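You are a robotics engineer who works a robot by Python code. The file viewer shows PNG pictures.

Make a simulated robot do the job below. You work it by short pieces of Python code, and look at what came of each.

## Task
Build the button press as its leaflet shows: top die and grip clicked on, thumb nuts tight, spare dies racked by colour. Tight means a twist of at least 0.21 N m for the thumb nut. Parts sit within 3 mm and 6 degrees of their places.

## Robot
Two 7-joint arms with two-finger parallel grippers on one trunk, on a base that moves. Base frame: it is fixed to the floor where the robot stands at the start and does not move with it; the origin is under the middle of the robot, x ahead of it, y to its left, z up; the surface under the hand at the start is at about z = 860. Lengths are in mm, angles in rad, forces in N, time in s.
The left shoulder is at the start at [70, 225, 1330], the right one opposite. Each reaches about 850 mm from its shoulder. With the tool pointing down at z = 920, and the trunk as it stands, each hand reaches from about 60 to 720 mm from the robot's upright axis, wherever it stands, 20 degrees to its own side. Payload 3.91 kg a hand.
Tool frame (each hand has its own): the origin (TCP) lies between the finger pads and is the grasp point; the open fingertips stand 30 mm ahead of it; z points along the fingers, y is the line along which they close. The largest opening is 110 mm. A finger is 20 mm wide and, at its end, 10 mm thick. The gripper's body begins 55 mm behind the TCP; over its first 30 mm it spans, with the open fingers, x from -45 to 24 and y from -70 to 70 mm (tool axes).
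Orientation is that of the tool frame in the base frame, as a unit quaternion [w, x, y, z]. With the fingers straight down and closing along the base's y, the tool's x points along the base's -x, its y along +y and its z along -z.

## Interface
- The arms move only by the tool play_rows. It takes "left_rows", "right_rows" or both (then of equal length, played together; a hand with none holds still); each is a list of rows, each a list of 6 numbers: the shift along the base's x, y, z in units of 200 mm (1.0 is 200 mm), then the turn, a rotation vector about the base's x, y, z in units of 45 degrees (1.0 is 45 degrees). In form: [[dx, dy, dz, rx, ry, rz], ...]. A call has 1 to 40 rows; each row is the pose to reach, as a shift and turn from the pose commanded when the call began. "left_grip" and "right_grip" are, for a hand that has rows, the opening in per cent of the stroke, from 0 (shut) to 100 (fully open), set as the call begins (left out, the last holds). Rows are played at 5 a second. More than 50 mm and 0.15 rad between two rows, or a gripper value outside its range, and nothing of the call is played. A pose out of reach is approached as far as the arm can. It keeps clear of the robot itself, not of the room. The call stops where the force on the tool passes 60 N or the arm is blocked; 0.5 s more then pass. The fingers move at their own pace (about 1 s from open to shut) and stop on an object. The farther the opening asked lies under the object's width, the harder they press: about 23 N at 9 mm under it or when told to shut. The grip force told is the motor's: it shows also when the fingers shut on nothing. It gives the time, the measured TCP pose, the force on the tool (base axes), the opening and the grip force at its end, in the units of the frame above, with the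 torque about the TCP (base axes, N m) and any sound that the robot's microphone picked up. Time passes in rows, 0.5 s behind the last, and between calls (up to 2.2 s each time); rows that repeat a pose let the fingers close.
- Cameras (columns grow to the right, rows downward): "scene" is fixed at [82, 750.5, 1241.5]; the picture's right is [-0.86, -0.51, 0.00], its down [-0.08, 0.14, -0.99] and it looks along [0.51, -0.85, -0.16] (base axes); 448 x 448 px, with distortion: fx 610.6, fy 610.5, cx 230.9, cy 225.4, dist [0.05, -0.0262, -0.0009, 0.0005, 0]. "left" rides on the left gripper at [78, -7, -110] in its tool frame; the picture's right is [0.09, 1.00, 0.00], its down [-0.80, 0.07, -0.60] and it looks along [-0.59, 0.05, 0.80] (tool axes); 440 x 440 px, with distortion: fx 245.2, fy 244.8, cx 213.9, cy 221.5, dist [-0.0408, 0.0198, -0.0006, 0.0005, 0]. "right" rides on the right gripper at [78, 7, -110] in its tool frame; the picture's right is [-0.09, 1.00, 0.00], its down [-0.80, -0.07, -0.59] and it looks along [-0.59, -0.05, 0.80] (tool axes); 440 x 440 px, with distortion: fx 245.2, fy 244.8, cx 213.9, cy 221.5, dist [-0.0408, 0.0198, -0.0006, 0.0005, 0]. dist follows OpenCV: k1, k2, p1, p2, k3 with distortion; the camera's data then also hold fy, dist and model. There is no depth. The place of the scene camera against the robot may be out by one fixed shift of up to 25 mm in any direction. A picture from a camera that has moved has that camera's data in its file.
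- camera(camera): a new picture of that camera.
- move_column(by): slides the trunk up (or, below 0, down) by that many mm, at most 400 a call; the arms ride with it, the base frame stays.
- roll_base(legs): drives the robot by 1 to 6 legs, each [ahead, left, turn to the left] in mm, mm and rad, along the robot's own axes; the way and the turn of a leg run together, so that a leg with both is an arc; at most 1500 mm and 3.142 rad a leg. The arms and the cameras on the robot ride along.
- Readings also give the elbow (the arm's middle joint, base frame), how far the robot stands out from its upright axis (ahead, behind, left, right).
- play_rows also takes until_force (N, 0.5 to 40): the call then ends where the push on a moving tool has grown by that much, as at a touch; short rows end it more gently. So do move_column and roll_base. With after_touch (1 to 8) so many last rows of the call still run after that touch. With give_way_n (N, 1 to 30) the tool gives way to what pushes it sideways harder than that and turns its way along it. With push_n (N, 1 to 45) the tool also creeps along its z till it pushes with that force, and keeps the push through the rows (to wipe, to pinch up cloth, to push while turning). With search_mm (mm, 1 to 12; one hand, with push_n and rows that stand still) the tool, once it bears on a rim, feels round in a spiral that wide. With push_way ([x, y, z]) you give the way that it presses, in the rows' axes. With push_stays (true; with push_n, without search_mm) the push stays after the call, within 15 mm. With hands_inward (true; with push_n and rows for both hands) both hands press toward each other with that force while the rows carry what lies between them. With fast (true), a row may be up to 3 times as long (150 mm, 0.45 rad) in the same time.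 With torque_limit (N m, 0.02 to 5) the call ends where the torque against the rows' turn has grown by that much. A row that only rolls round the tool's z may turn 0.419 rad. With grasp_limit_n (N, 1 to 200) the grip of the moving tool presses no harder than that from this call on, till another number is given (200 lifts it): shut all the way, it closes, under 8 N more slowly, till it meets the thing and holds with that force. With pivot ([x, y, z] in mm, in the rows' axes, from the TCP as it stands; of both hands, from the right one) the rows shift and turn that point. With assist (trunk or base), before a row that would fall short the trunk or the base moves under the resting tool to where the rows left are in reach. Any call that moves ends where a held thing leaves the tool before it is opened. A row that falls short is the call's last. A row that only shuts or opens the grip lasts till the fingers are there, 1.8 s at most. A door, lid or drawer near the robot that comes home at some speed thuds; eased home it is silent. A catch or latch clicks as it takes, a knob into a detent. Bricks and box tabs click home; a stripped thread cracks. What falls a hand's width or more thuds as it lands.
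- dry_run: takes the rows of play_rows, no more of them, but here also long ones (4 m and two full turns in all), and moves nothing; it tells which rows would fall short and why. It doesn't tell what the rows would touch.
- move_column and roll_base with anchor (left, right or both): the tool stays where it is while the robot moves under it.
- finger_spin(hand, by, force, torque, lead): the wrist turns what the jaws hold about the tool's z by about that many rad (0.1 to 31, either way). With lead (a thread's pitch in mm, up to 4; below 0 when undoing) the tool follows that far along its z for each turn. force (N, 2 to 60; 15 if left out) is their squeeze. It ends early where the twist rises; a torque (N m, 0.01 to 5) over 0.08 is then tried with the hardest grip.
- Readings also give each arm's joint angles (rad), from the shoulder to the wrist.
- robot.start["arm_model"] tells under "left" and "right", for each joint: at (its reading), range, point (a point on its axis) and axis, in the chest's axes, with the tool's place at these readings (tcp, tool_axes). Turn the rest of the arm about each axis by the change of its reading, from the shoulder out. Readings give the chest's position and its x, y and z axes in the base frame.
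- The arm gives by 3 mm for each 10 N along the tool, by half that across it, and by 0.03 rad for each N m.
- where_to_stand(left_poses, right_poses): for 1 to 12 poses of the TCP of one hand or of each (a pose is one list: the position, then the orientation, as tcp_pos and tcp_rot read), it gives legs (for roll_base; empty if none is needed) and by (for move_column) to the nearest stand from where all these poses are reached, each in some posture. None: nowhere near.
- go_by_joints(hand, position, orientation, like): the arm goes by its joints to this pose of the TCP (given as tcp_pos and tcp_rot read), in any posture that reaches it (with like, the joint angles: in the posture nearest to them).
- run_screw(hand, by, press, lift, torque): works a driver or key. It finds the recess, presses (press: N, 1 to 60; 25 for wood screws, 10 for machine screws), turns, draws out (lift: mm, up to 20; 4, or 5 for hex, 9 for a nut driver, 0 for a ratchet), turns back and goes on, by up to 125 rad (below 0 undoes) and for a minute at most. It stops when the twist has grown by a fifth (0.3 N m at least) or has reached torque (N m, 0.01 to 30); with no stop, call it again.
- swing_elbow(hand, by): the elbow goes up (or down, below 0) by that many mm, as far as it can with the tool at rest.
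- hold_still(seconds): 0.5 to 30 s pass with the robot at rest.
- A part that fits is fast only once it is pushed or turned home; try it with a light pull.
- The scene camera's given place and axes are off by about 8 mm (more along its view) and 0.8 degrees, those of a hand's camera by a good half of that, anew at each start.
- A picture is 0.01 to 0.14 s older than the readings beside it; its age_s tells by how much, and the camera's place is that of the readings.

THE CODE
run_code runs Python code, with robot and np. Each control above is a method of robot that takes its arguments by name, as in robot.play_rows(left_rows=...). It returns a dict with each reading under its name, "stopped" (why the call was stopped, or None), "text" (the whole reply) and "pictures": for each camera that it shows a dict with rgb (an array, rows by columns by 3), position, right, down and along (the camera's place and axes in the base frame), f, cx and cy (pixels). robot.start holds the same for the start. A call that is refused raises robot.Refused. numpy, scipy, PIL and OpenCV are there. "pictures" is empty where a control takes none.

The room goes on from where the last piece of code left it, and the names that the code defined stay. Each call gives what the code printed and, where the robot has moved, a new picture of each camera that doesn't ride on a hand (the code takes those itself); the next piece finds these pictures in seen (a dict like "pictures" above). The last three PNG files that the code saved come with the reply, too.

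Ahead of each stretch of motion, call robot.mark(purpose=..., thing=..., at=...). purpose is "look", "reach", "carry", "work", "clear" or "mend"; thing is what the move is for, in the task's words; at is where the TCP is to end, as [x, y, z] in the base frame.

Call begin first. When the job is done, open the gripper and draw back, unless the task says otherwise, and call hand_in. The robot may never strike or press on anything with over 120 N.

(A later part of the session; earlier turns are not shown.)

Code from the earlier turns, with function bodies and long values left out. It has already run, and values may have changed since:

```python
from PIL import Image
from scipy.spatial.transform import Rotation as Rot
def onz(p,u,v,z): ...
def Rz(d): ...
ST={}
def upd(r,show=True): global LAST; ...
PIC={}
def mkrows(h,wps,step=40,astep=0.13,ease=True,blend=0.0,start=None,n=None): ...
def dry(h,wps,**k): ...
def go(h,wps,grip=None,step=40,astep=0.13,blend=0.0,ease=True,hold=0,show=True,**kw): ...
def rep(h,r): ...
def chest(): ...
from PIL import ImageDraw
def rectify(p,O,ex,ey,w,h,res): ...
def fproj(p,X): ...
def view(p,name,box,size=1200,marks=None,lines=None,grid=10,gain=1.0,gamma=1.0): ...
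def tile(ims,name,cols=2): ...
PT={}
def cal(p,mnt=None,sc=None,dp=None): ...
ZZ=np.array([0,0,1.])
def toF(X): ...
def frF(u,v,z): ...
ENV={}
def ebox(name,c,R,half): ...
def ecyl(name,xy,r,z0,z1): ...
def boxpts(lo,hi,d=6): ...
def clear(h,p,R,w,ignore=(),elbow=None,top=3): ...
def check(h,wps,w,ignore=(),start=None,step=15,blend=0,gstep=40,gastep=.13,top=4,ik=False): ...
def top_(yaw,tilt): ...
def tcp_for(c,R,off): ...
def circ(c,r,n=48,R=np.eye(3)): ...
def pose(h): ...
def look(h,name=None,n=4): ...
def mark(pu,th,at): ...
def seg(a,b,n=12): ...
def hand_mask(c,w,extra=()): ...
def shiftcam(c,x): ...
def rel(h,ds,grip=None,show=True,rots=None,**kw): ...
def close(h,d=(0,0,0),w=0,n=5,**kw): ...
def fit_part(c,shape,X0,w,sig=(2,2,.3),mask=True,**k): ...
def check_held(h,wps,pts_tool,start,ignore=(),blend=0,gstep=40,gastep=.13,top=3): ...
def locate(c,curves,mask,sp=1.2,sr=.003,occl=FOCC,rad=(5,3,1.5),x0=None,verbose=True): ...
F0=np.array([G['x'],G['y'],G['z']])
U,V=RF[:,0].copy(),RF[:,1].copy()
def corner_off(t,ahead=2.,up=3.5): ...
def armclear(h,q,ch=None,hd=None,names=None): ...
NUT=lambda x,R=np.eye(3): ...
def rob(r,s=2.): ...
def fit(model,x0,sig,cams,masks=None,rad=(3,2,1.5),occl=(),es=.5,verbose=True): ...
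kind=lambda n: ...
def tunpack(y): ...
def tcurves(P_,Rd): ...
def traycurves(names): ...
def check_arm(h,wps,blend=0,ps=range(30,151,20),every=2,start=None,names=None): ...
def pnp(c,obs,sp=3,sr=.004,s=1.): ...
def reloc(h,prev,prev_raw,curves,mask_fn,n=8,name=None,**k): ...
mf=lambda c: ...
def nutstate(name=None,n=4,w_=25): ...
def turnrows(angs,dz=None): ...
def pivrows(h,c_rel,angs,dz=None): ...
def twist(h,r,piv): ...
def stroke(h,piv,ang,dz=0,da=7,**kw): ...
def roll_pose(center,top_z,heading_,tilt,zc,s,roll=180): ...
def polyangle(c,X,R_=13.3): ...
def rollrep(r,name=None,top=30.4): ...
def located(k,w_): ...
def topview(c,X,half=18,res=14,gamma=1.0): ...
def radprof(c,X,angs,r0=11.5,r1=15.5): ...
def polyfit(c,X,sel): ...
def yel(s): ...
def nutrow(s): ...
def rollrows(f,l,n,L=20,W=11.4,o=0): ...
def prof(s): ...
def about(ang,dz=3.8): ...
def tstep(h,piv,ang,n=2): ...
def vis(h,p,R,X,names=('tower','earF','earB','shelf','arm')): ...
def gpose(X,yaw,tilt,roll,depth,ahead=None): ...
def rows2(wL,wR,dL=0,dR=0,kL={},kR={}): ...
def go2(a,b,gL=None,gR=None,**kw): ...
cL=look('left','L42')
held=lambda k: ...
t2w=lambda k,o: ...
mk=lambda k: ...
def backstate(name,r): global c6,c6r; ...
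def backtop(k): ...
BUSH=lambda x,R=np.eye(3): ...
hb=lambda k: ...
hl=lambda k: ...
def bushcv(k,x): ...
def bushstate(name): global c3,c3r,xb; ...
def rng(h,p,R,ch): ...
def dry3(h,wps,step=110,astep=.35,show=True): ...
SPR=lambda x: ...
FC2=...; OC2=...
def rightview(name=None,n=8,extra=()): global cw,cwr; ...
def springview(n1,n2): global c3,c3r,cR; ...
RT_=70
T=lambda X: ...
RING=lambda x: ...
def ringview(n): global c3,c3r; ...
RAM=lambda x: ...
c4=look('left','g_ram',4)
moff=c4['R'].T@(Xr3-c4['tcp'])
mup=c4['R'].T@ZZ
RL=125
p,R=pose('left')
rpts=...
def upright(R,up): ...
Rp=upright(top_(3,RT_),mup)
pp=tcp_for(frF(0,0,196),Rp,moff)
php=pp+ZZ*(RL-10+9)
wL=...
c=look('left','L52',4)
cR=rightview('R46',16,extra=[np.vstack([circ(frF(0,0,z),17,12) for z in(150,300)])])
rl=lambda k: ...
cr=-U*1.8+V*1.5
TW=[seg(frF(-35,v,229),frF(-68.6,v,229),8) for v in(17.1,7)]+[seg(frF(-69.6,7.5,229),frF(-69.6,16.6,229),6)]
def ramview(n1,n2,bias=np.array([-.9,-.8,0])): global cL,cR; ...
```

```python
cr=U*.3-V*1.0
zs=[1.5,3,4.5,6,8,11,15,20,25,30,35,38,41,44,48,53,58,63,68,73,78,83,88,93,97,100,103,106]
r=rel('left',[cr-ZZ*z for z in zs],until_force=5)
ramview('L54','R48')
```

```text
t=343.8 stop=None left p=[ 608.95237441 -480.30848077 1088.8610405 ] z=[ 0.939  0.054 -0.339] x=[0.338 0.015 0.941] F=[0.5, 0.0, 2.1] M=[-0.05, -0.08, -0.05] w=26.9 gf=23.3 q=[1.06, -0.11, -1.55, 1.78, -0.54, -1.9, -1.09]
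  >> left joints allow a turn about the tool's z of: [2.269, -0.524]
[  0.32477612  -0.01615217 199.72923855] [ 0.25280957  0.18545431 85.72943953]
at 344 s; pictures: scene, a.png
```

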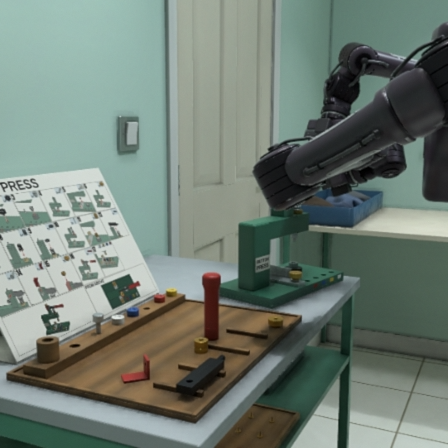

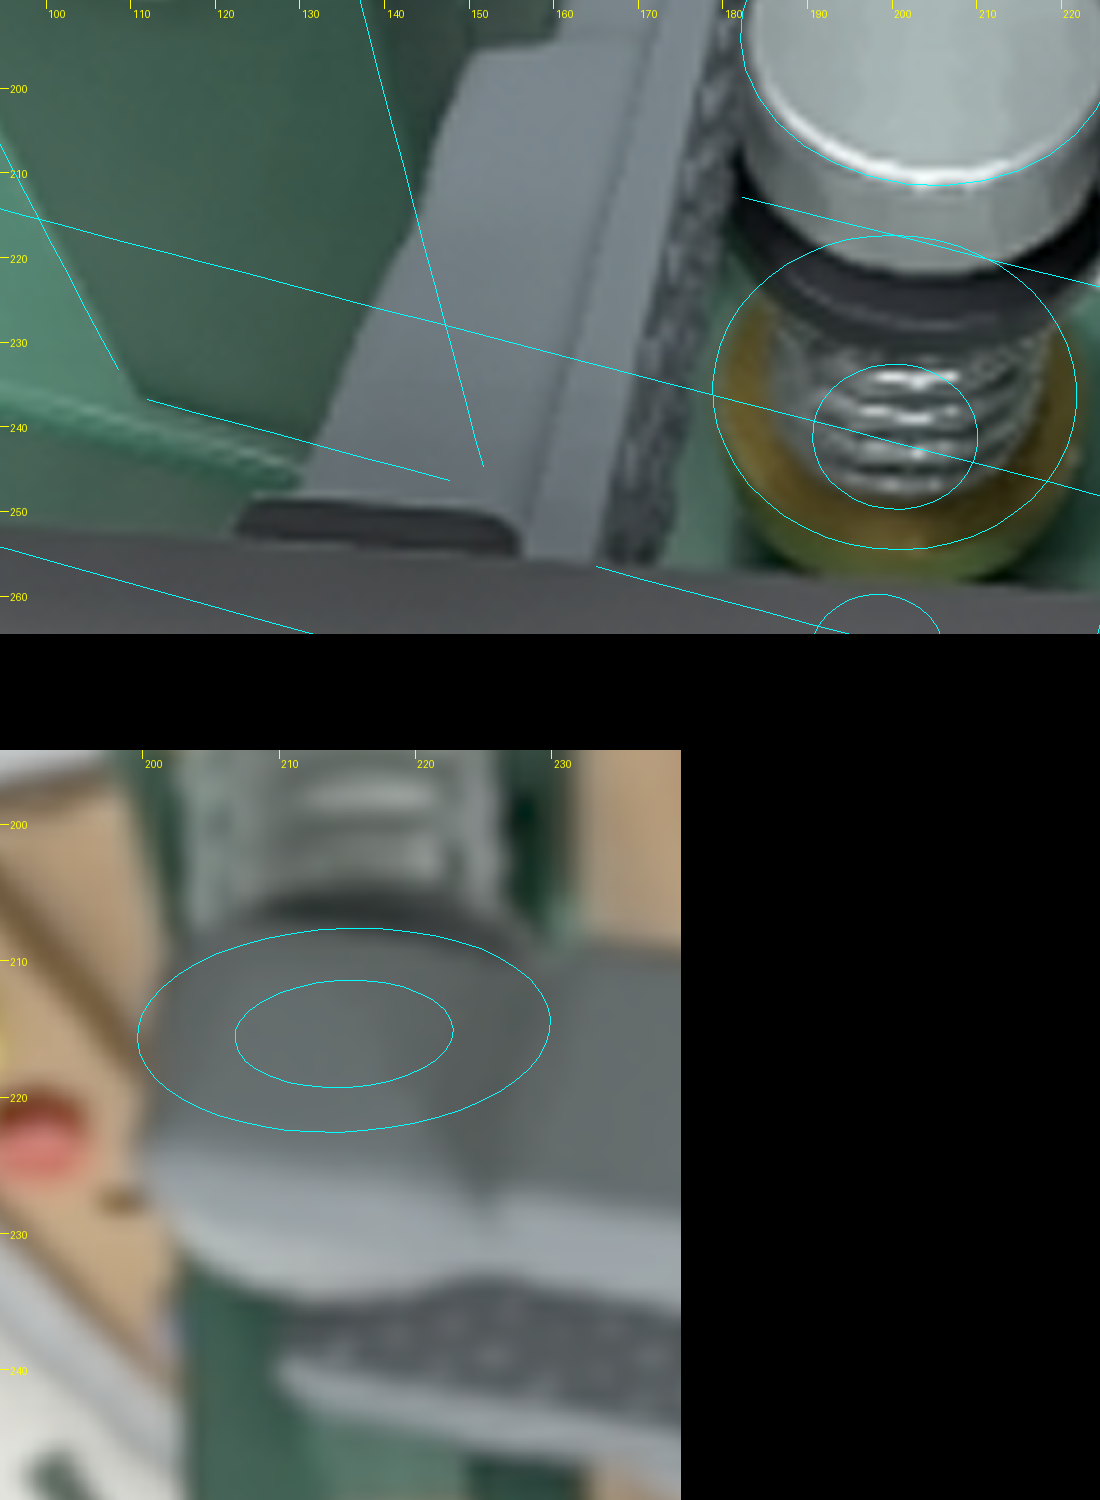

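```python
ecyl('ramH',frF(0,0,0),13.6,F0[2]+186,F0[2]+197);ecyl('ramS',frF(0,0,0),8,F0[2]+82,F0[2]+104);ecyl('ramT',frF(0,0,0),4.5,F0[2]+71,F0[2]+82)
print(ENV['tray'],ENV['table'])
p,R=pose('left')
for tl in(60,63,66):
    pg,Rg=gpose(PT['tdie'],6,tl,180,15.5,-1);print(tl,'pick',clear('left',pg,Rg,36,ignore=['tdie'],top=3))
    for y in(-35,-22,-9):
        pp,Rp=gpose(frF(0,0,82),y,tl,180,15.5,-1)
        w=[(p-R[:,2]*55,R),([556,-350,1095],top_(-10,66)),([640,-170,1070],top_(-8,tl)),([580,-10,1030],Rg),(pg,Rg),(pg+ZZ*140,Rg),([560,-170,1020],top_(-10,tl)),([520,-350,980],Rp),(pp-ZZ*15-Rz(y)[:,0]*70,Rp),(pp-ZZ*15,Rp),(pp,Rp)]
        ok,t=dry3('left',w,show=False);print('  ',y,ok or t[:130],clear('left',pp,Rp,22,ignore=['ramS','ramT'],top=2),clear('left',pp-ZZ*15,Rp,22,ignore=['ramS','ramT'],top=1))
```

```text
('b', array([638.27954239, -23.101828  , 863.        ]), array([[ 0.99433794, -0.10626407,  0.        ],
       [ 0.10626407,  0.99433794,  0.        ],
       [ 0.        ,  0.        ,  1.        ]]), array([153., 215.,   3.])) ('b', array([ 790., -170.,  840.]), array([[ 0.99433794, -0.10626407,  0.        ],
       [ 0.10626407,  0.99433794,  0.        ],
       [ 0.        ,  0.        ,  1.        ]]), array([320., 420.,  20.]))
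60 pick [(3.4, 'finger', 'tray'), (9.4, 'finger', 'table'), (12.8, 'finger', 'lever')]
   -35 left hand would fall short: row 8, 9, 10, 11, 12, 13 (row 8: joint 4 at its end (1 is at the shoulder); short by 12.0 mm and 0.0 r [(-5.1, 'finger', 'arm'), (3.7, 'body', 'arm')] [(3.7, 'body', 'arm')]
   -22 left hand would fall short: row 8, 9, 10, 11, 12, 13 (row 8: joint 4 at its end (1 is at the shoulder); short by 14.0 mm and 0.0 r [(-2.3, 'finger', 'arm'), (19.2, 'body', 'arm')] [(7.9, 'finger', 'arm')]
   -9 left hand would fall short: row 8, 9, 10, 11, 12, 13 (row 8: joint 4 at its end (1 is at the shoulder); short by 16.0 mm and 0.0 r [(0.4, 'finger', 'arm'), (32.4, 'body', 'arm')] [(11.2, 'finger', 'arm')]
63 pick [(3.4, 'finger', 'tray'), (9.4, 'finger', 'table'), (10.8, 'body', 'tray')]
   -35 left hand would fall short: row 8, 9, 10, 11, 12, 13 (row 8: joint 4 at its end (1 is at the shoulder); short by 6.0 mm and 0.0 ra [(-3.6, 'finger', 'arm'), (7.0, 'body', 'arm')] [(6.6, 'finger', 'arm')]
   -22 left hand would fall short: row 8, 9, 10, 11, 12, 13 (row 8: joint 4 at its end (1 is at the shoulder); short by 8.0 mm and 0.0 ra [(-1.0, 'finger', 'arm'), (22.8, 'body', 'arm')] [(10.6, 'finger', 'arm')]
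   -9 left hand would fall short: row 8, 9, 10, 11, 12, 13 (row 8: joint 4 at its end (1 is at the shoulder); short by 10.0 mm and 0.0 r [(1.6, 'finger', 'arm'), (36.1, 'body', 'arm')] [(13.6, 'finger', 'arm')]
66 pick [(3.4, 'finger', 'tray'), (6.0, 'body', 'tray'), (9.4, 'finger', 'table')]
   -35 True [(-2.0, 'finger', 'arm'), (10.2, 'body', 'arm')] [(9.5, 'finger', 'arm')]
   -22 left hand would fall short: row 9, 10, 11, 12, 13 (row 9: joint 4 at its end (1 is at the shoulder); short by 105.0 mm and 0.175 r [(0.4, 'finger', 'arm'), (26.2, 'body', 'arm')] [(13.4, 'finger', 'arm')]
   -9 left hand would fall short: row 8, 10, 11, 12, 13 (row 8: joint 4 at its end (1 is at the shoulder); short by 3.0 mm and 0.0 rad;  [(2.7, 'finger', 'arm'), (38.5, 'finger', 'grey')] [(15.9, 'finger', 'arm')]
at 344 s; pictures: scene
```

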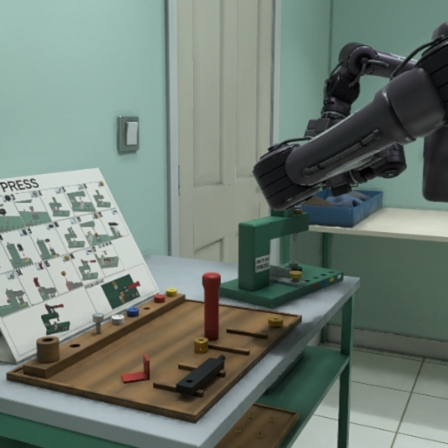

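```python
TT=66
pg,Rg=gpose(PT['tdie'],4,TT,180,16.5,2);ph=pg+ZZ*26-Rz(4)[:,0]*22
wA=[(p-R[:,2]*18+ZZ*1,R),(p-R[:,2]*58,R),([540,-400,1050],top_(-10,TT)),([535,-250,965],top_(-10,TT)),([522,-80,938],top_(0,TT)),(ph+[-6,0,8],Rg),(ph,Rg)]
check('left',wA,35,blend=.6,ignore=['ramH','ringP']);dry('left',wA,blend=.6);print(clear('left',pg,Rg,35,ignore=['tdie'],top=4))
check_arm('left',wA+[(pg,Rg)],.6,ps=range(30,151,20),every=3)
for y in(-18,-9,-2):
    pp,Rp=gpose(frF(0,0,82.5),y,TT,180,16.5,2)
    w=wA+[(pg,Rg),(ph+[-6,0,10],Rg),([522,-80,935],top_(0,TT)),([530,-250,940],top_(-12,TT)),([520,-400,940],top_(-14,TT)),(pp-ZZ*16-Rz(y)[:,0]*70,Rp),(pp-ZZ*16,Rp),(pp,Rp)]
    ok,t=dry3('left',w,show=False);print('  ',y,ok or t[:130],clear('left',pp,Rp,22,ignore=['ramS','ramT'],top=2),rng('left',pp,Rp,chest()))
```

```text
clear [(6.9, 'finger', 'earF', [598.0, -481.0, 1093.0]), (8.0, 'finger', 'tower', [598.0, -481.0, 1093.0]), (13.0, 'finger', 'springP', [598.0, -481.0, 1093.0]), (16.6, 'finger', 'shelf', [586.0, -482.0, 1098.0])]
16 left hand would fall short: row 3, 10, 11, 12, 13, 14, 15, 16 (row 3: the arm would meet the robot's body; short by 4.0 mm and 0.017 rad; another posture of the arm reaches the last pose; with assist the robot looks for a place from which the rows are in reach)
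[(2.4, 'finger', 'tray'), (5.1, 'body', 'tray'), (8.4, 'finger', 'lever'), (8.4, 'finger', 'table')]
[ 574. -482. 1102.] [(70, 134)]
[ 541. -406. 1054.] [(50, 108), (70, 131), (90, 181), (110, 182)]
[ 537. -305.  996.] [(90, 194)]
[ 531. -198.  957.] [(50, 168), (130, 167)]
[523. -83. 938.] [(30, 152), (50, 151), (70, 150), (90, 149), (110, 148)]
[551. -12. 890.] [(30, 91), (50, 90), (70, 89), (90, 88), (110, 88)]
   -18 left hand would fall short: row 4, 5, 6, 7, 8, 9, 10 (row 4: the arm would meet the robot's body; short by 62.0 mm and 0.035 rad;  [(3.0, 'finger', 'arm'), (33.7, 'body', 'arm')] -20..0 40..120 
   -9 left hand would fall short: row 4, 5, 6, 7, 8, 9 (row 4: the arm would meet the robot's body; short by 66.0 mm and 0.035 rad; anot [(3.8, 'finger', 'arm'), (38.0, 'finger', 'grey')] -20..0 80..90 
   -2 left hand would fall short: row 4, 5, 6, 7, 8, 9 (row 4: the arm would meet the robot's body; short by 65.0 mm and 0.035 rad; anot [(3.2, 'finger', 'arm'), (38.0, 'finger', 'grey')] -20..0 80..80
at 344 s; pictures: scene
```

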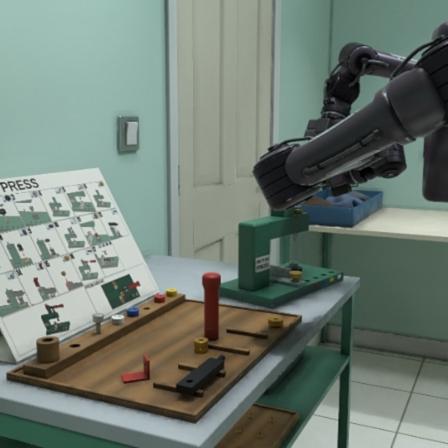

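```python
wA=[(p-R[:,2]*18+ZZ*1,R),(p-R[:,2]*48+[0,6,0],top_(0,68)),([560,-350,1095],top_(-10,TT)),([650,-170,1070],top_(-8,TT)),([610,-8,1025],top_(2,TT)),(ph+[4,0,30],Rg),(ph,Rg)]
check('left',wA,35,blend=.6,ignore=['ramH','ringP']);dry('left',wA,blend=.6)
for y in(-18,-12):
  for mid in([([640,-170,1040],top_(-10,TT)),([565,-310,1020],top_(-18,TT)),([545,-420,950],top_(-18,TT))],[([650,-170,1020],top_(-10,TT)),([575,-290,975],top_(-25,TT)),([545,-420,945],top_(-22,TT))]):
    pp,Rp=gpose(frF(0,0,82.5),y,TT,180,16.5,2)
    w=wA+[(pg,Rg),(pg+ZZ*40,Rg),([610,-8,1025],top_(2,TT))]+mid+[(pp-ZZ*16-Rz(y)[:,0]*50,Rp),(pp-ZZ*16,Rp),(pp,Rp)]
    ok,t=dry3('left',w,step=70,show=False);print('  ',y,ok or t[:150])
```

```text
clear [(6.7, 'finger', 'earF', [598.0, -481.0, 1093.0]), (7.8, 'finger', 'tower', [598.0, -481.0, 1093.0]), (12.8, 'finger', 'shelf', [569.0, -471.0, 1103.0]), (12.8, 'finger', 'springP', [598.0, -481.0, 1093.0])]
19 every row is in reach
   -18 True
   -18 True
   -12 left hand would fall short: row 21 (row 21: joint 5, 7 at its end (1 is at the shoulder); short by 50.0 mm and 0.087 rad; another posture of the arm r
   -12 left hand would fall short: row 21 (row 21: joint 5, 7 at its end (1 is at the shoulder); short by 19.0 mm and 0.07 rad; another posture of the arm re
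at 344 s; pictures: scene
```

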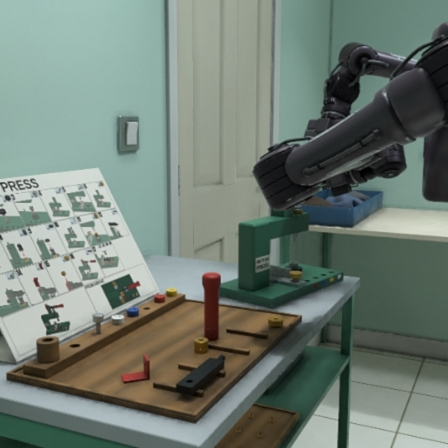

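```python
mark('clear','ram',p-R[:,2]*48)
rows=[[0,0,.7/200,0,0,0]]*4+mkrows('left',wA,blend=.6)
mark('reach','top die',pg)
r=robot.play_rows(left_rows=rows,left_grip=35/1.1);upd(r,False);rep('left',r)
cR=rightview('R49',16,extra=[np.vstack([circ(frF(0,0,z),17,12) for z in(150,200)])])
x=fit(lambda x:[circ(frF(0,0,x[0]),13.55,48)],np.array([197.]),[3],[cR],[hand_mask(cR,48)],rad=(3,2,1.5));print('ram head top',x)
c=look('left','L55',4);TD=lambda x:[circ(x,10.7,48),circ(x,4.65,24)]
Xd=fit_part(c,TD,PT['tdie'].copy(),35,sig=(3,3,.3),rad=(6,3,1.5));print(Xd-PT['tdie'])
tile([view(c,None,(110,90,320,265),1000,lines=[fproj(c,k) for k in TD(Xd)+[circ(Xd-ZZ*19,10.7,40)]],gamma=.8),view(cR,None,(170,120,260,250),830,lines=[fproj(cR,k) for k in [circ(frF(0,0,x[0]),13.55,48)]+RING(frF(0,0,185.9))],gamma=.6)],'a.png')
```

```text
t=351.8 stop=None left p=[530.52709384 -14.07294849 914.69023685] z=[ 0.91   0.061 -0.41 ] x=[0.409 0.029 0.912] F=[0.0, 0.2, -0.7] M=[0.01, -0.03, 0.0] w=34.8 gf=0.1 q=[0.73, 1.36, -2.13, 2.18, 1.17, -0.47, -2.23]
  >> left joints allow a turn about the tool's z of: [0.698, -5.236]
fit n 49 med 0.55 x [198.109] sd [0.292]
ram head top [198.10893874]
fit n 74 med 0.34 x [578.378 -11.024 885.033] sd [0.292 0.145 0.295]
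[ 2.39926873 -0.64126591  0.09574805]
at 352 s; pictures: scene, a.png
```

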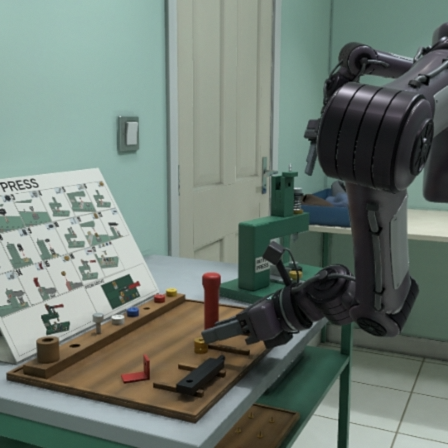

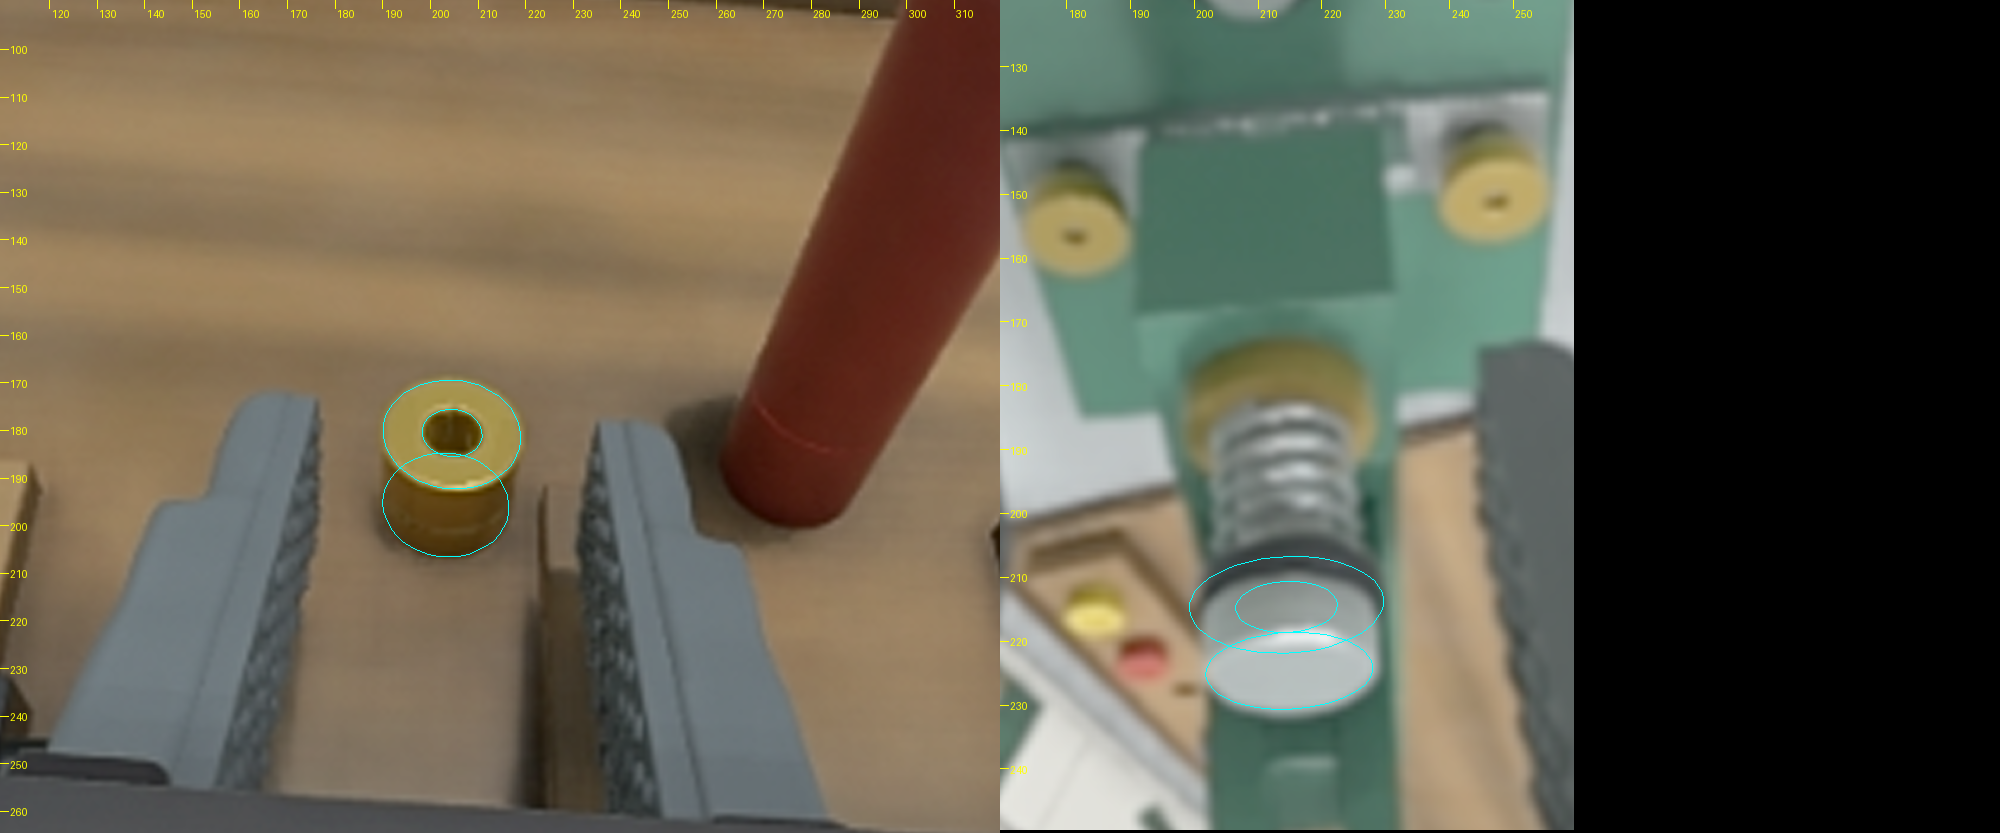

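```python
for uv in((223.8,191.5),(224.5,209),(226,258)): print(onz(c,*uv,872)-Xd)
ims=[]
for k in(c,cal(PIC['L21'])):
    im=Image.fromarray(rectify(k,Xd+[30,45,0]-ZZ*13,np.array([0,-1.,0]),np.array([-1.,0,0]),90,100,9));d=ImageDraw.Draw(im)
    T=lambda X:((Xd[1]+45-X[1])*9,(Xd[0]+30-X[0])*9)
    for hd_,w_,col in((4,30,(0,255,255)),):
        p_,R_=gpose(Xd,hd_,TT,180,16.5,2)
        for sg in(1,-1):
            Q=[p_+R_@np.array([-10,sg*y,z]) for y,z in((w_/2,30),(w_/2+10,30),(w_/2+10,18),(w_/2,18),(w_/2,30))];d.line([T(q) for q in Q],fill=col)
    ims.append(im)
tile(ims,'a.png')
```

```text
[  2.08942271 -15.77658373 -13.03265442]
[-14.16633609 -17.597867   -13.03265442]
[-53.34037476 -21.68121414 -13.03265442]
at 352 s; pictures: a.png
```

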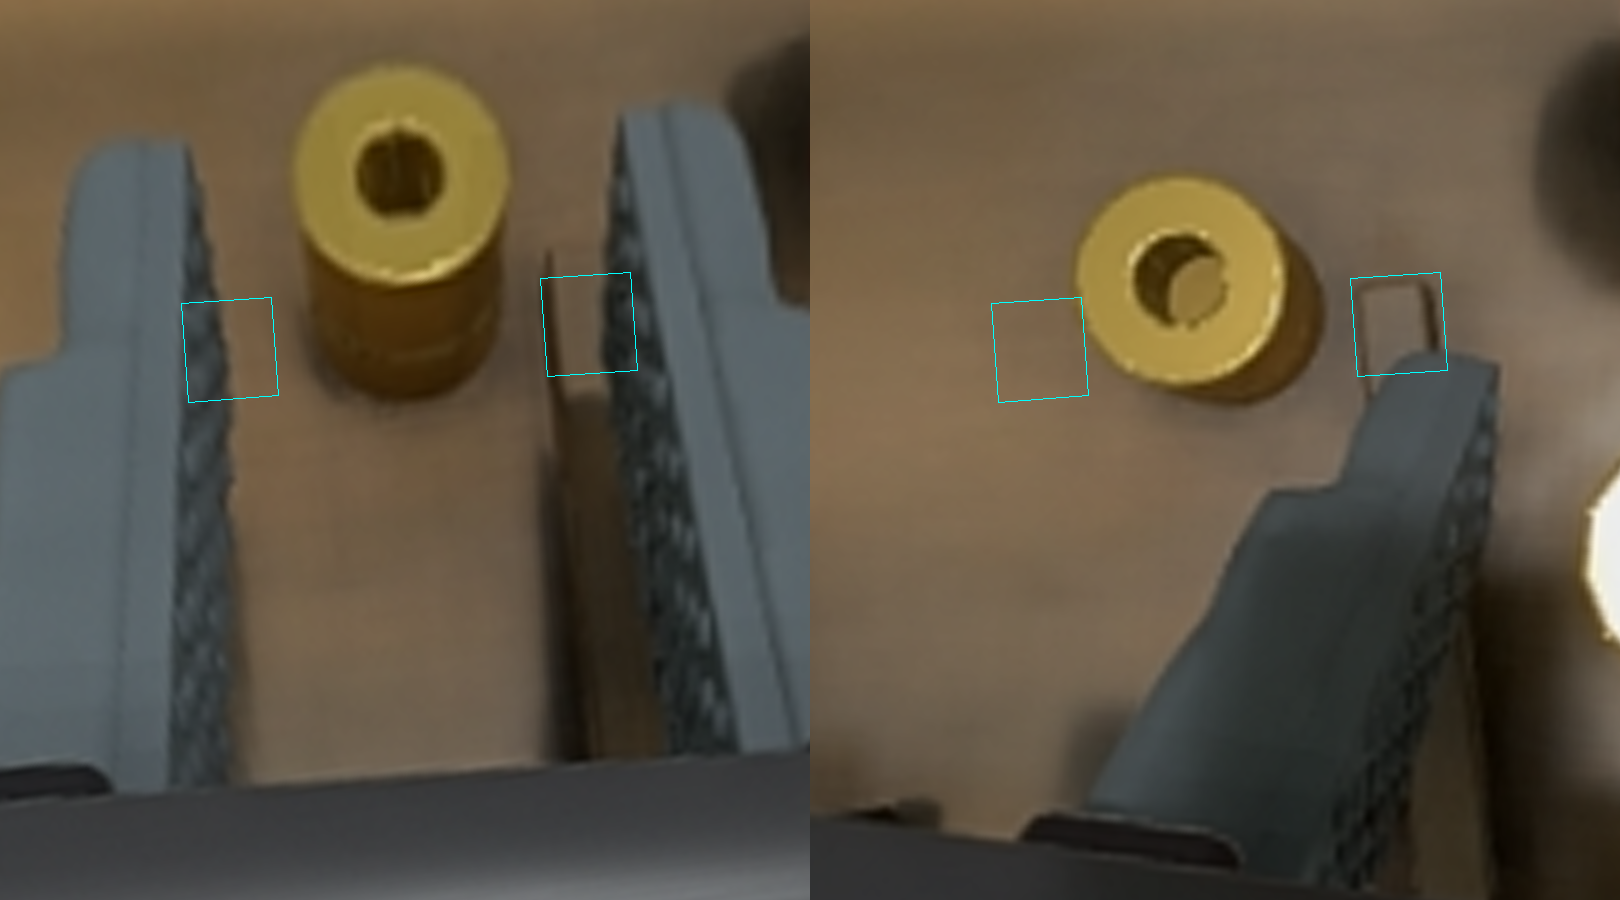

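```python
s0=np.array([2,-15.8,0])+Xd*[1,1,0]+ZZ*868.7;d_=np.array([-55.4,-5.9,0]);d_/=np.linalg.norm(d_);n_=np.cross(ZZ,d_)
Rs=np.c_[d_,n_,ZZ];ebox('slat',s0+d_*37+n_*4,Rs,(37,4,3.3));print(n_)
sh=Xd-PT['tdie'];ENVs=dict(ENV)
for k in('grip','lever'): ENV[k]=(ENV[k][0],ENV[k][1]+sh*[1,1,0])+ENV[k][2:]
p,R=pose('left')
for hd_ in(30,38,46):
    pg,Rg=gpose(Xd,hd_,TT,180,16,3)
    print(hd_,clear('left',pg,Rg,29,ignore=['tdie','tray','table'],top=3),rng('left',pg,Rg,chest()))
    w=[(pg+ZZ*22,Rg),(pg,Rg)];check('left',w,29,ignore=['tdie','table'],blend=.3)
    pp,Rp=gpose(frF(0,0,83.5),-17,TT,180,16,3)
    w2=w+[(pg+ZZ*40,Rg),([600,0,1025],top_(8,TT)),([640,-170,1040],top_(-10,TT)),([565,-310,1020],top_(-18,TT)),([545,-420,950],top_(-18,TT)),(pp-ZZ*16-Rz(-17)[:,0]*50,Rp),(pp-ZZ*16,Rp),(pp,Rp)]
    dry3('left',w2,step=70)
```

```text
[ 0.10589934 -0.99437685  0.        ]
30 [(0.0, 'finger', 'slat'), (16.3, 'body', 'slat'), (16.3, 'finger', 'grip')] 30..60 120..120 
clear [(0.0, 'finger', 'slat', [556.0, -24.0, 890.0]), (3.0, 'finger', 'tray', [556.0, -24.0, 890.0]), (5.6, 'body', 'tray', [556.0, -24.0, 890.0]), (16.3, 'finger', 'grip', [556.0, -24.0, 901.0])]
13 every row is in reach
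38 [(0.0, 'finger', 'slat'), (13.6, 'finger', 'grip'), (18.0, 'body', 'slat')] 30..30 90..110 
clear [(0.0, 'finger', 'slat', [558.0, -27.0, 890.0]), (3.0, 'finger', 'tray', [558.0, -27.0, 890.0]), (5.6, 'body', 'tray', [558.0, -27.0, 890.0]), (13.6, 'finger', 'grip', [558.0, -27.0, 902.0])]
13 left hand would fall short: row 9 (row 9: the arm would meet the robot's body; short by 38.0 mm and 0.035 rad; another posture of the arm reaches the last pose; with assist the robot looks for a place from which the rows are in reach)
46 [(1.5, 'finger', 'slat'), (9.8, 'finger', 'grip'), (19.6, 'body', 'grip')] 80..110 
clear [(1.5, 'finger', 'slat', [560.0, -30.0, 890.0]), (3.0, 'finger', 'tray', [560.0, -30.0, 890.0]), (5.6, 'body', 'tray', [560.0, -30.0, 890.0]), (9.8, 'finger', 'grip', [560.0, -30.0, 902.0])]
14 left hand would fall short: row 3, 4, 10, 12 (row 3: joint 5, 7 at its end (1 is at the shoulder); short by 6.0 mm and 0.122 rad; another posture of the arm reaches the last pose; with assist the robot looks for a place from which the rows are in reach)
at 352 s; pictures: scene
```

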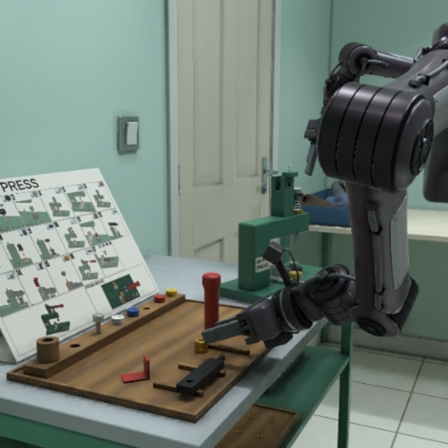

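```python
pg,Rg=gpose(Xd,34,TT,180,16,2.5);w=[(pg+ZZ*22-Rz(34)[:,0]*4,Rg),(pg+ZZ*9,Rg)]
pp,Rp=gpose(frF(0,0,83.5),-15,TT,180,16,3)
w2=w+[(pg,Rg),(pg+ZZ*40,Rg),([600,0,1025],top_(8,TT)),([650,-170,1030],top_(-10,TT)),([575,-300,1000],top_(-22,TT)),([545,-420,950],top_(-20,TT)),(pp-ZZ*16-Rz(-15)[:,0]*50,Rp),(pp-ZZ*16,Rp),(pp,Rp)]
dry3('left',w2,step=70);check('left',w,31,ignore=['table'],blend=.3)
mark('reach','top die',pg);r=go('left',w,step=14,astep=.11,grip=31,blend=.3)
c3=look('left','L56',4);Xd2=fit_part(c3,TD,Xd.copy(),31,sig=(3,3,.3),rad=(6,3,1.5));o=c3['R'].T@(Xd2-c3['tcp']);e=c3['R']@(o-corner_off(TT,2.5,16));print(Xd2-Xd,o,e)
view(c3,'a.png',(130,130,280,265),1000,lines=[fproj(c3,k) for k in TD(Xd2)+[circ(Xd2-ZZ*19,10.7,40)]],gamma=.8)
```

```text
13 left hand would fall short: row 12 (row 12: joint 5, 7 at its end (1 is at the shoulder); short by 10.0 mm and 0.017 rad; another posture of the arm reaches the last pose; with assist the robot looks for a place from which the rows are in reach)
clear [(2.9, 'finger', 'tdie', [557.0, -25.0, 899.0]), (7.7, 'finger', 'slat', [557.0, -25.0, 899.0]), (12.0, 'finger', 'tray', [557.0, -25.0, 899.0]), (14.4, 'finger', 'grip', [554.0, -27.0, 908.0])]
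t=353.8 stop=None left p=[555.42861119 -25.55074537 897.89539465] z=[ 0.758  0.509 -0.408] x=[0.339 0.226 0.913] F=[-0.2, 0.1, -0.7] M=[-0.02, 0.01, 0.0] w=30.7 gf=0.1 q=[-0.19, 0.71, -0.94, 2.03, 1.42, -0.63, -2.85]
  >> left joints allow a turn about the tool's z of: [0.175, -6.109]
fit n 74 med 0.22 x [576.74  -10.925 885.064] sd [0.224 0.174 0.29 ]
[-1.63854758  0.09871649  0.03144024] [-1.12228919 -0.75526841 28.66911458] [-0.5171538   0.57668871 -7.34722367]
at 354 s; pictures: scene, a.png
```

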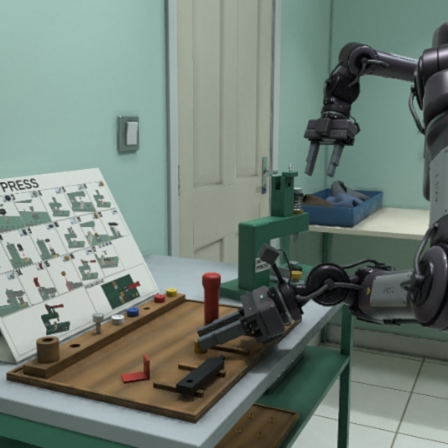

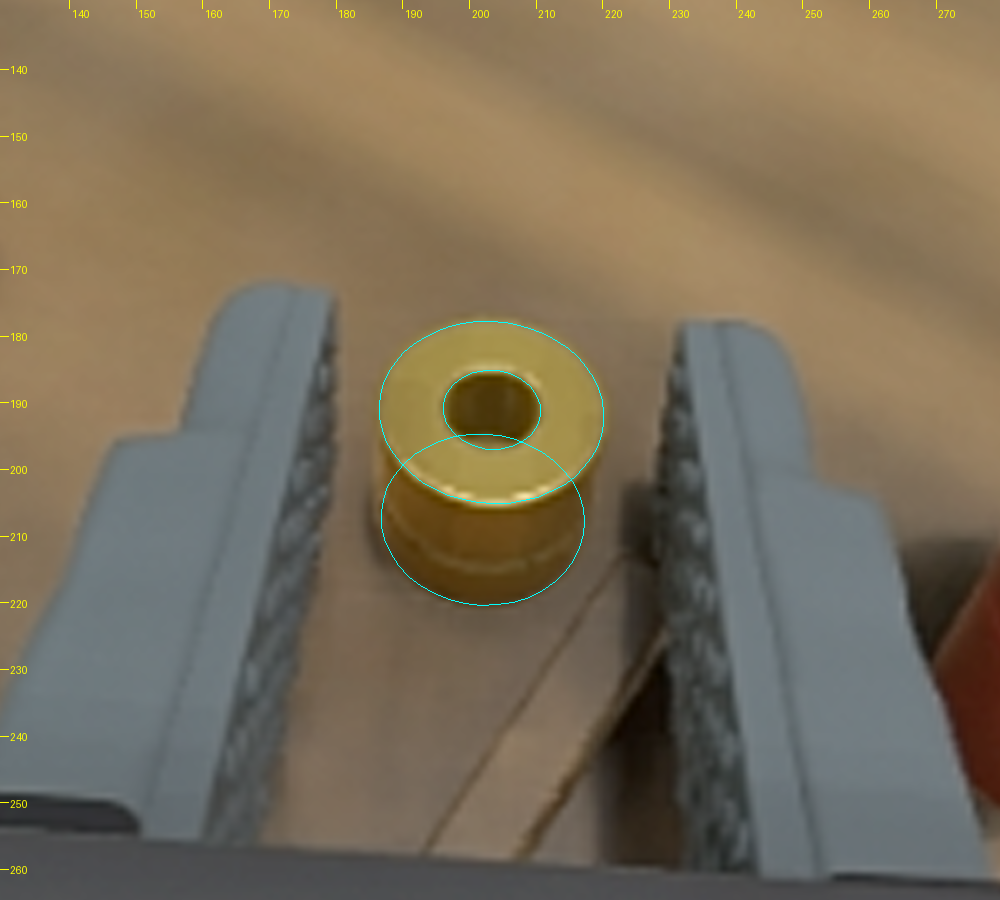

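```python
print(armclear('left',np.array(ST['left_joint angles'])),[ (k,v) for k,v in ST.items() if 'elbow' in k])
cr=np.array([-.4,.5,0])
r=rel('left',[cr-ZZ*z for z in(2,4,5.5,7,8)],until_force=3.5)
c3=look('left','L57',4);Xd2=fit_part(c3,TD,Xd2.copy(),31,sig=(2,2,.2),rad=(4,2,1.5));o=c3['R'].T@(Xd2-c3['tcp']);e=c3['R']@(o-corner_off(TT,2.5,16));print(o,e)
if abs(o[1])<2 and e[2]>-4:
    r=close('left',n=5)
    c4=look('left','g_tdie',4);Xd3=fit_part(c4,TD,Xd2.copy(),22,sig=(2,2,.2),rad=(4,2,1.5));doff=c4['R'].T@(Xd3-c4['tcp']);dup=c4['R'].T@ZZ;print(doff,c4['R']@(doff-corner_off(TT,2.5,16)))
    view(c4,'a.png',(150,140,260,240),1000,lines=[fproj(c4,k) for k in TD(Xd3)+[circ(Xd3-ZZ*19,10.7,40)]],gamma=.8)
```

```text
(88, 'j6', 'table') [('left_elbow', [176.5, 67.3, 1045.6]), ('right_elbow', [349.4, -848.5, 1319.5])]
t=355.4 stop=stopped in row 5 (left hand): the force on the tool changed by as much as was asked; the commanded pose now lies on the row's line, as far along as the tool got left p=[555.4058224  -25.13508848 894.00993235] z=[ 0.759  0.509 -0.406] x=[0.336 0.226 0.914] F=[1.3, 0.6, 1.6] M=[-0.01, -0.06, 0.01] w=30.9 gf=0.7 q=[-0.28, 0.64, -0.82, 2.02, 1.33, -0.57, -2.86]
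  >> left joints allow a turn about the tool's z of: [0.175, -5.411]
  >> stopped in row 5 (left hand): the force on the tool changed by as much as was asked; the commanded pose now lies on the row's line, as far along as the tool got
fit n 73 med 0.36 x [576.911  -9.705 885.118] sd [0.19  0.157 0.197]
[ 2.52151514 -1.06607134 27.51831876] [-0.31952927  1.0667685  -3.55199916]
t=356.9 stop=None left p=[555.84965051 -26.22084541 893.80723999] z=[ 0.761  0.51  -0.402] x=[0.334 0.224 0.916] F=[1.3, -0.5, 3.4] M=[0.02, -0.09, 0.03] w=21.1 gf=23.0 q=[-0.28, 0.64, -0.82, 2.02, 1.33, -0.57, -2.86]
  >> left joints allow a turn about the tool's z of: [0.175, -5.411]
fit n 74 med 0.34 x [577.563 -11.84  885.154] sd [0.19  0.159 0.197]
[ 2.36308692 -0.05145898 27.09036224] [-0.11953661 -0.02049602 -3.52297264]
at 357 s; pictures: scene, a.png
```

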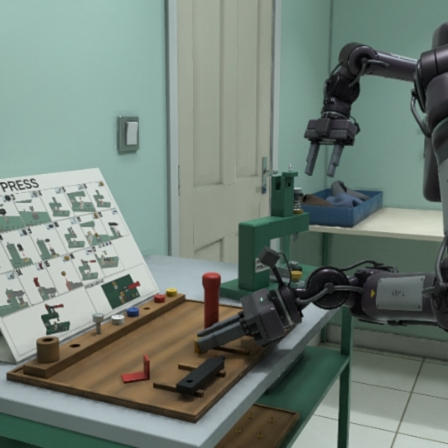

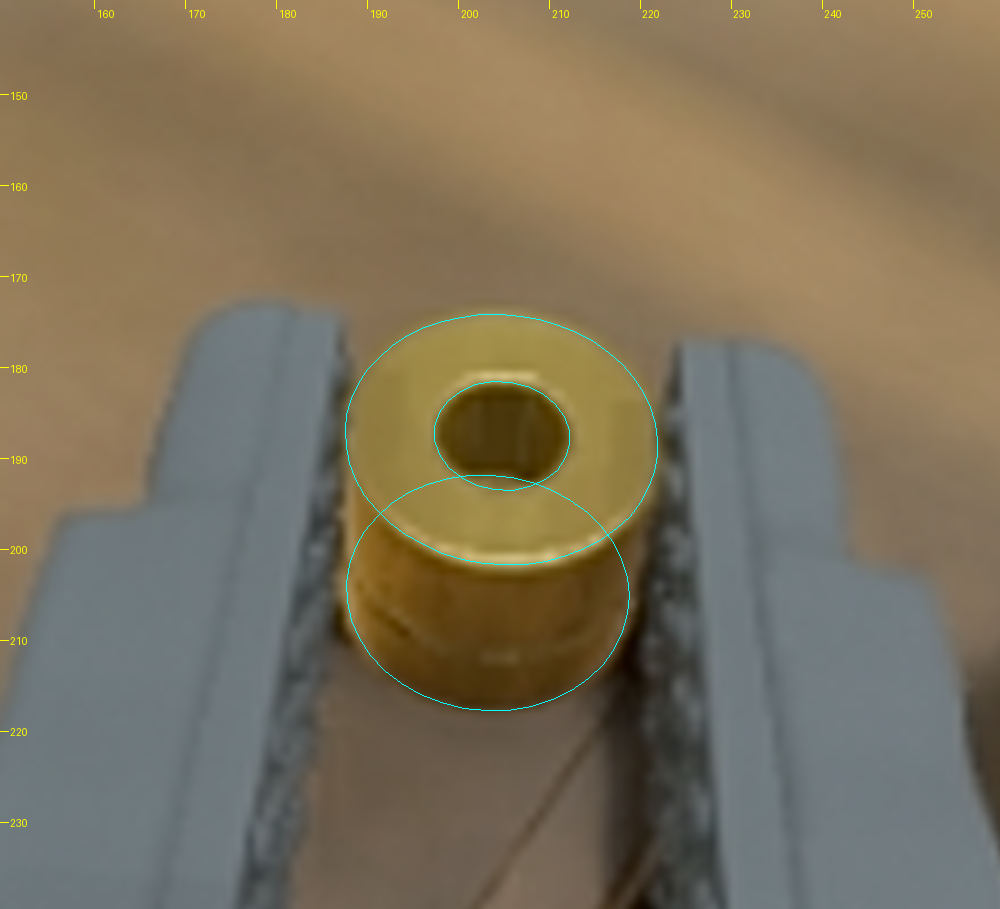

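```python
ENV=dict(ENVs);ENV.pop('tdie',None)
ecyl('ramS',frF(0,0,0),8,F0[2]+83.5,F0[2]+104);ecyl('ramT',frF(0,0,0),4.5,F0[2]+72.5,F0[2]+84)
p,R=pose('left');dpts=np.vstack([circ(doff+dup*z,10.7,12,c4['R'].T) for z in(0,-10,-19.5)])
piv_t=doff-dup*3.5
for y in(-22,-17,-12):
  for mid in([([650,-170,1030],top_(-10,TT)),([575,-300,1000],top_(-22,TT)),([545,-420,950],top_(-22,TT))],):
    Rp=upright(top_(y,TT),dup);pp=tcp_for(frF(0,0,66),Rp,doff);Rq=top_(y,74);pq=tcp_for(frF(0,0,80),Rq,piv_t)
    wL=[(p+ZZ*35,R),([590,-2,1020],top_(12,TT))]+mid+[(pp-Rz(y)[:,0]*45-ZZ*2,Rp),(pp,Rp)]
    dry('left',wL+[(pp+ZZ*12,Rp),(pq,Rq),(pq-Rz(y)[:,0]*45,Rq)],blend=.6);print(clear('left',pq,Rq,21,ignore=['ramS','ramT'],top=1),clear('left',pp+ZZ*12,Rp,21,ignore=['ramS','ramT'],top=1))
    check('left',wL,21,blend=.6,ignore=['slat','tray','table']);check_held('left',wL,dpts,start=(p,R),blend=.6,ignore=['slat','tray','table'])
```

```text
22 every row is in reach
[(1.8, 'finger', 'arm')] [(2.0, 'finger', 'arm')]
clear [(6.0, 'finger', 'ramT', [606.0, -470.0, 956.0]), (7.6, 'finger', 'ramS', [606.0, -470.0, 956.0]), (12.9, 'finger', 'arm', [606.0, -470.0, 956.0]), (17.2, 'finger', 'grip', [556.0, -26.0, 907.0])]
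held [(6.9, 'ramT', [597.0, -466.0, 956.0]), (16.8, 'arm', [588.0, -278.0, 1005.0]), (16.8, 'column', [588.0, -278.0, 1005.0])]
22 every row is in reach
[(2.5, 'finger', 'arm')] [(3.8, 'finger', 'arm')]
clear [(6.0, 'finger', 'ramT', [605.0, -472.0, 956.0]), (7.6, 'finger', 'ramS', [605.0, -472.0, 956.0]), (14.1, 'finger', 'arm', [605.0, -472.0, 956.0]), (17.2, 'finger', 'grip', [556.0, -26.0, 907.0])]
held [(6.9, 'ramT', [596.0, -469.0, 956.0]), (17.2, 'arm', [586.0, -280.0, 1005.0]), (17.2, 'column', [586.0, -280.0, 1005.0])]
22 left hand would fall short: row 18, 21, 22 (row 18: joint 5, 7 at its end (1 is at the shoulder); short by 21.0 mm and 0.07 rad; another posture of the arm reaches the last pose; with assist the robot looks for a place from which the rows are in reach)
[(3.4, 'finger', 'arm')] [(4.0, 'finger', 'arm')]
clear [(6.0, 'finger', 'ramT', [605.0, -474.0, 956.0]), (7.6, 'finger', 'ramS', [605.0, -474.0, 956.0]), (15.0, 'finger', 'arm', [605.0, -474.0, 956.0]), (17.2, 'finger', 'grip', [556.0, -26.0, 906.0])]
held [(6.9, 'ramT', [596.0, -472.0, 956.0]), (17.4, 'arm', [586.0, -281.0, 1004.0]), (17.4, 'column', [586.0, -281.0, 1004.0])]
at 357 s; pictures: scene
```

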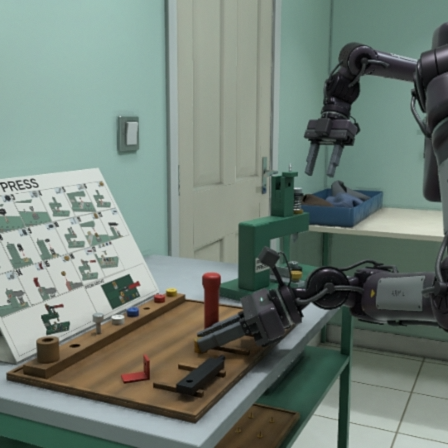

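```python
y=-17;Rp=upright(top_(y,TT),dup);pp=tcp_for(frF(0,0,64),Rp,doff)
wL=[(p+ZZ*35,R),([590,-2,1020],top_(12,TT)),([648,-170,1030],top_(-10,TT)),([570,-300,1000],top_(-22,TT)),([545,-420,950],top_(-22,TT)),(pp-Rz(y)[:,0]*45-ZZ*6,Rp),(pp-ZZ*5,Rp),(pp,Rp)]
t=dry('left',wL,blend=.6)['text']
if t.startswith('every'):
    mark('carry','top die',pp);r=go('left',wL,blend=.5)
    c=look('left','L58',4);hd=lambda k:hand_mask(k,21,[k['tcp']+dpts@k['R'].T])
    c2=locate(c,FC2,hd(c),sp=3,sr=.006,occl=OC2,rad=(8,4,1.5));print(c2['tcp']-c['tcp'],toF(t2w(c2,doff)).ravel(),c2['R']@dup)
    cR=rightview('R50',16,extra=[np.vstack([circ(frF(0,0,z),17,12) for z in(150,200)]),np.vstack([boxpts((-11,-30,-80),(11,30,30),20)@c2['R'].T+c2['tcp']])])
    tl_=lambda k:TD(t2w(k,doff))+[circ(frF(0,0,72.5),4.4,24)]
    tile([view(c2,None,(80,60,330,270),1000,lines=[fproj(c2,k) for k in FC2+tl_(c2)],gamma=.7,grid=20),view(cR,None,(180,105,240,160),850,lines=[fproj(cR,k) for k in tl_(c2)],gamma=.6)],'a.png')
```

```text
19 every row is in reach
t=361.2 stop=None left p=[ 605.13963536 -471.98530236  951.59239642] z=[ 0.875 -0.27  -0.401] x=[ 0.385 -0.115  0.916] F=[0.1, 0.3, -0.1] M=[0.0, 0.01, 0.02] w=20.7 gf=23.0 q=[0.58, 0.06, -1.74, 1.66, 1.18, -0.93, -2.85]
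  >> left joints allow a turn about the tool's z of: [3.142, -2.618]
fit n 109 med 0.25 x [ 0.037 -0.014 -0.31  -0.     0.     0.003] sd [0.221 0.181 0.129 0.001 0.003 0.003]
[ 0.03739017 -0.01392369 -0.31011928] [-0.0189532  -0.07551324 61.01967311] [0.00108705 0.00252538 0.99999622]
at 361 s; pictures: scene, a.png
```

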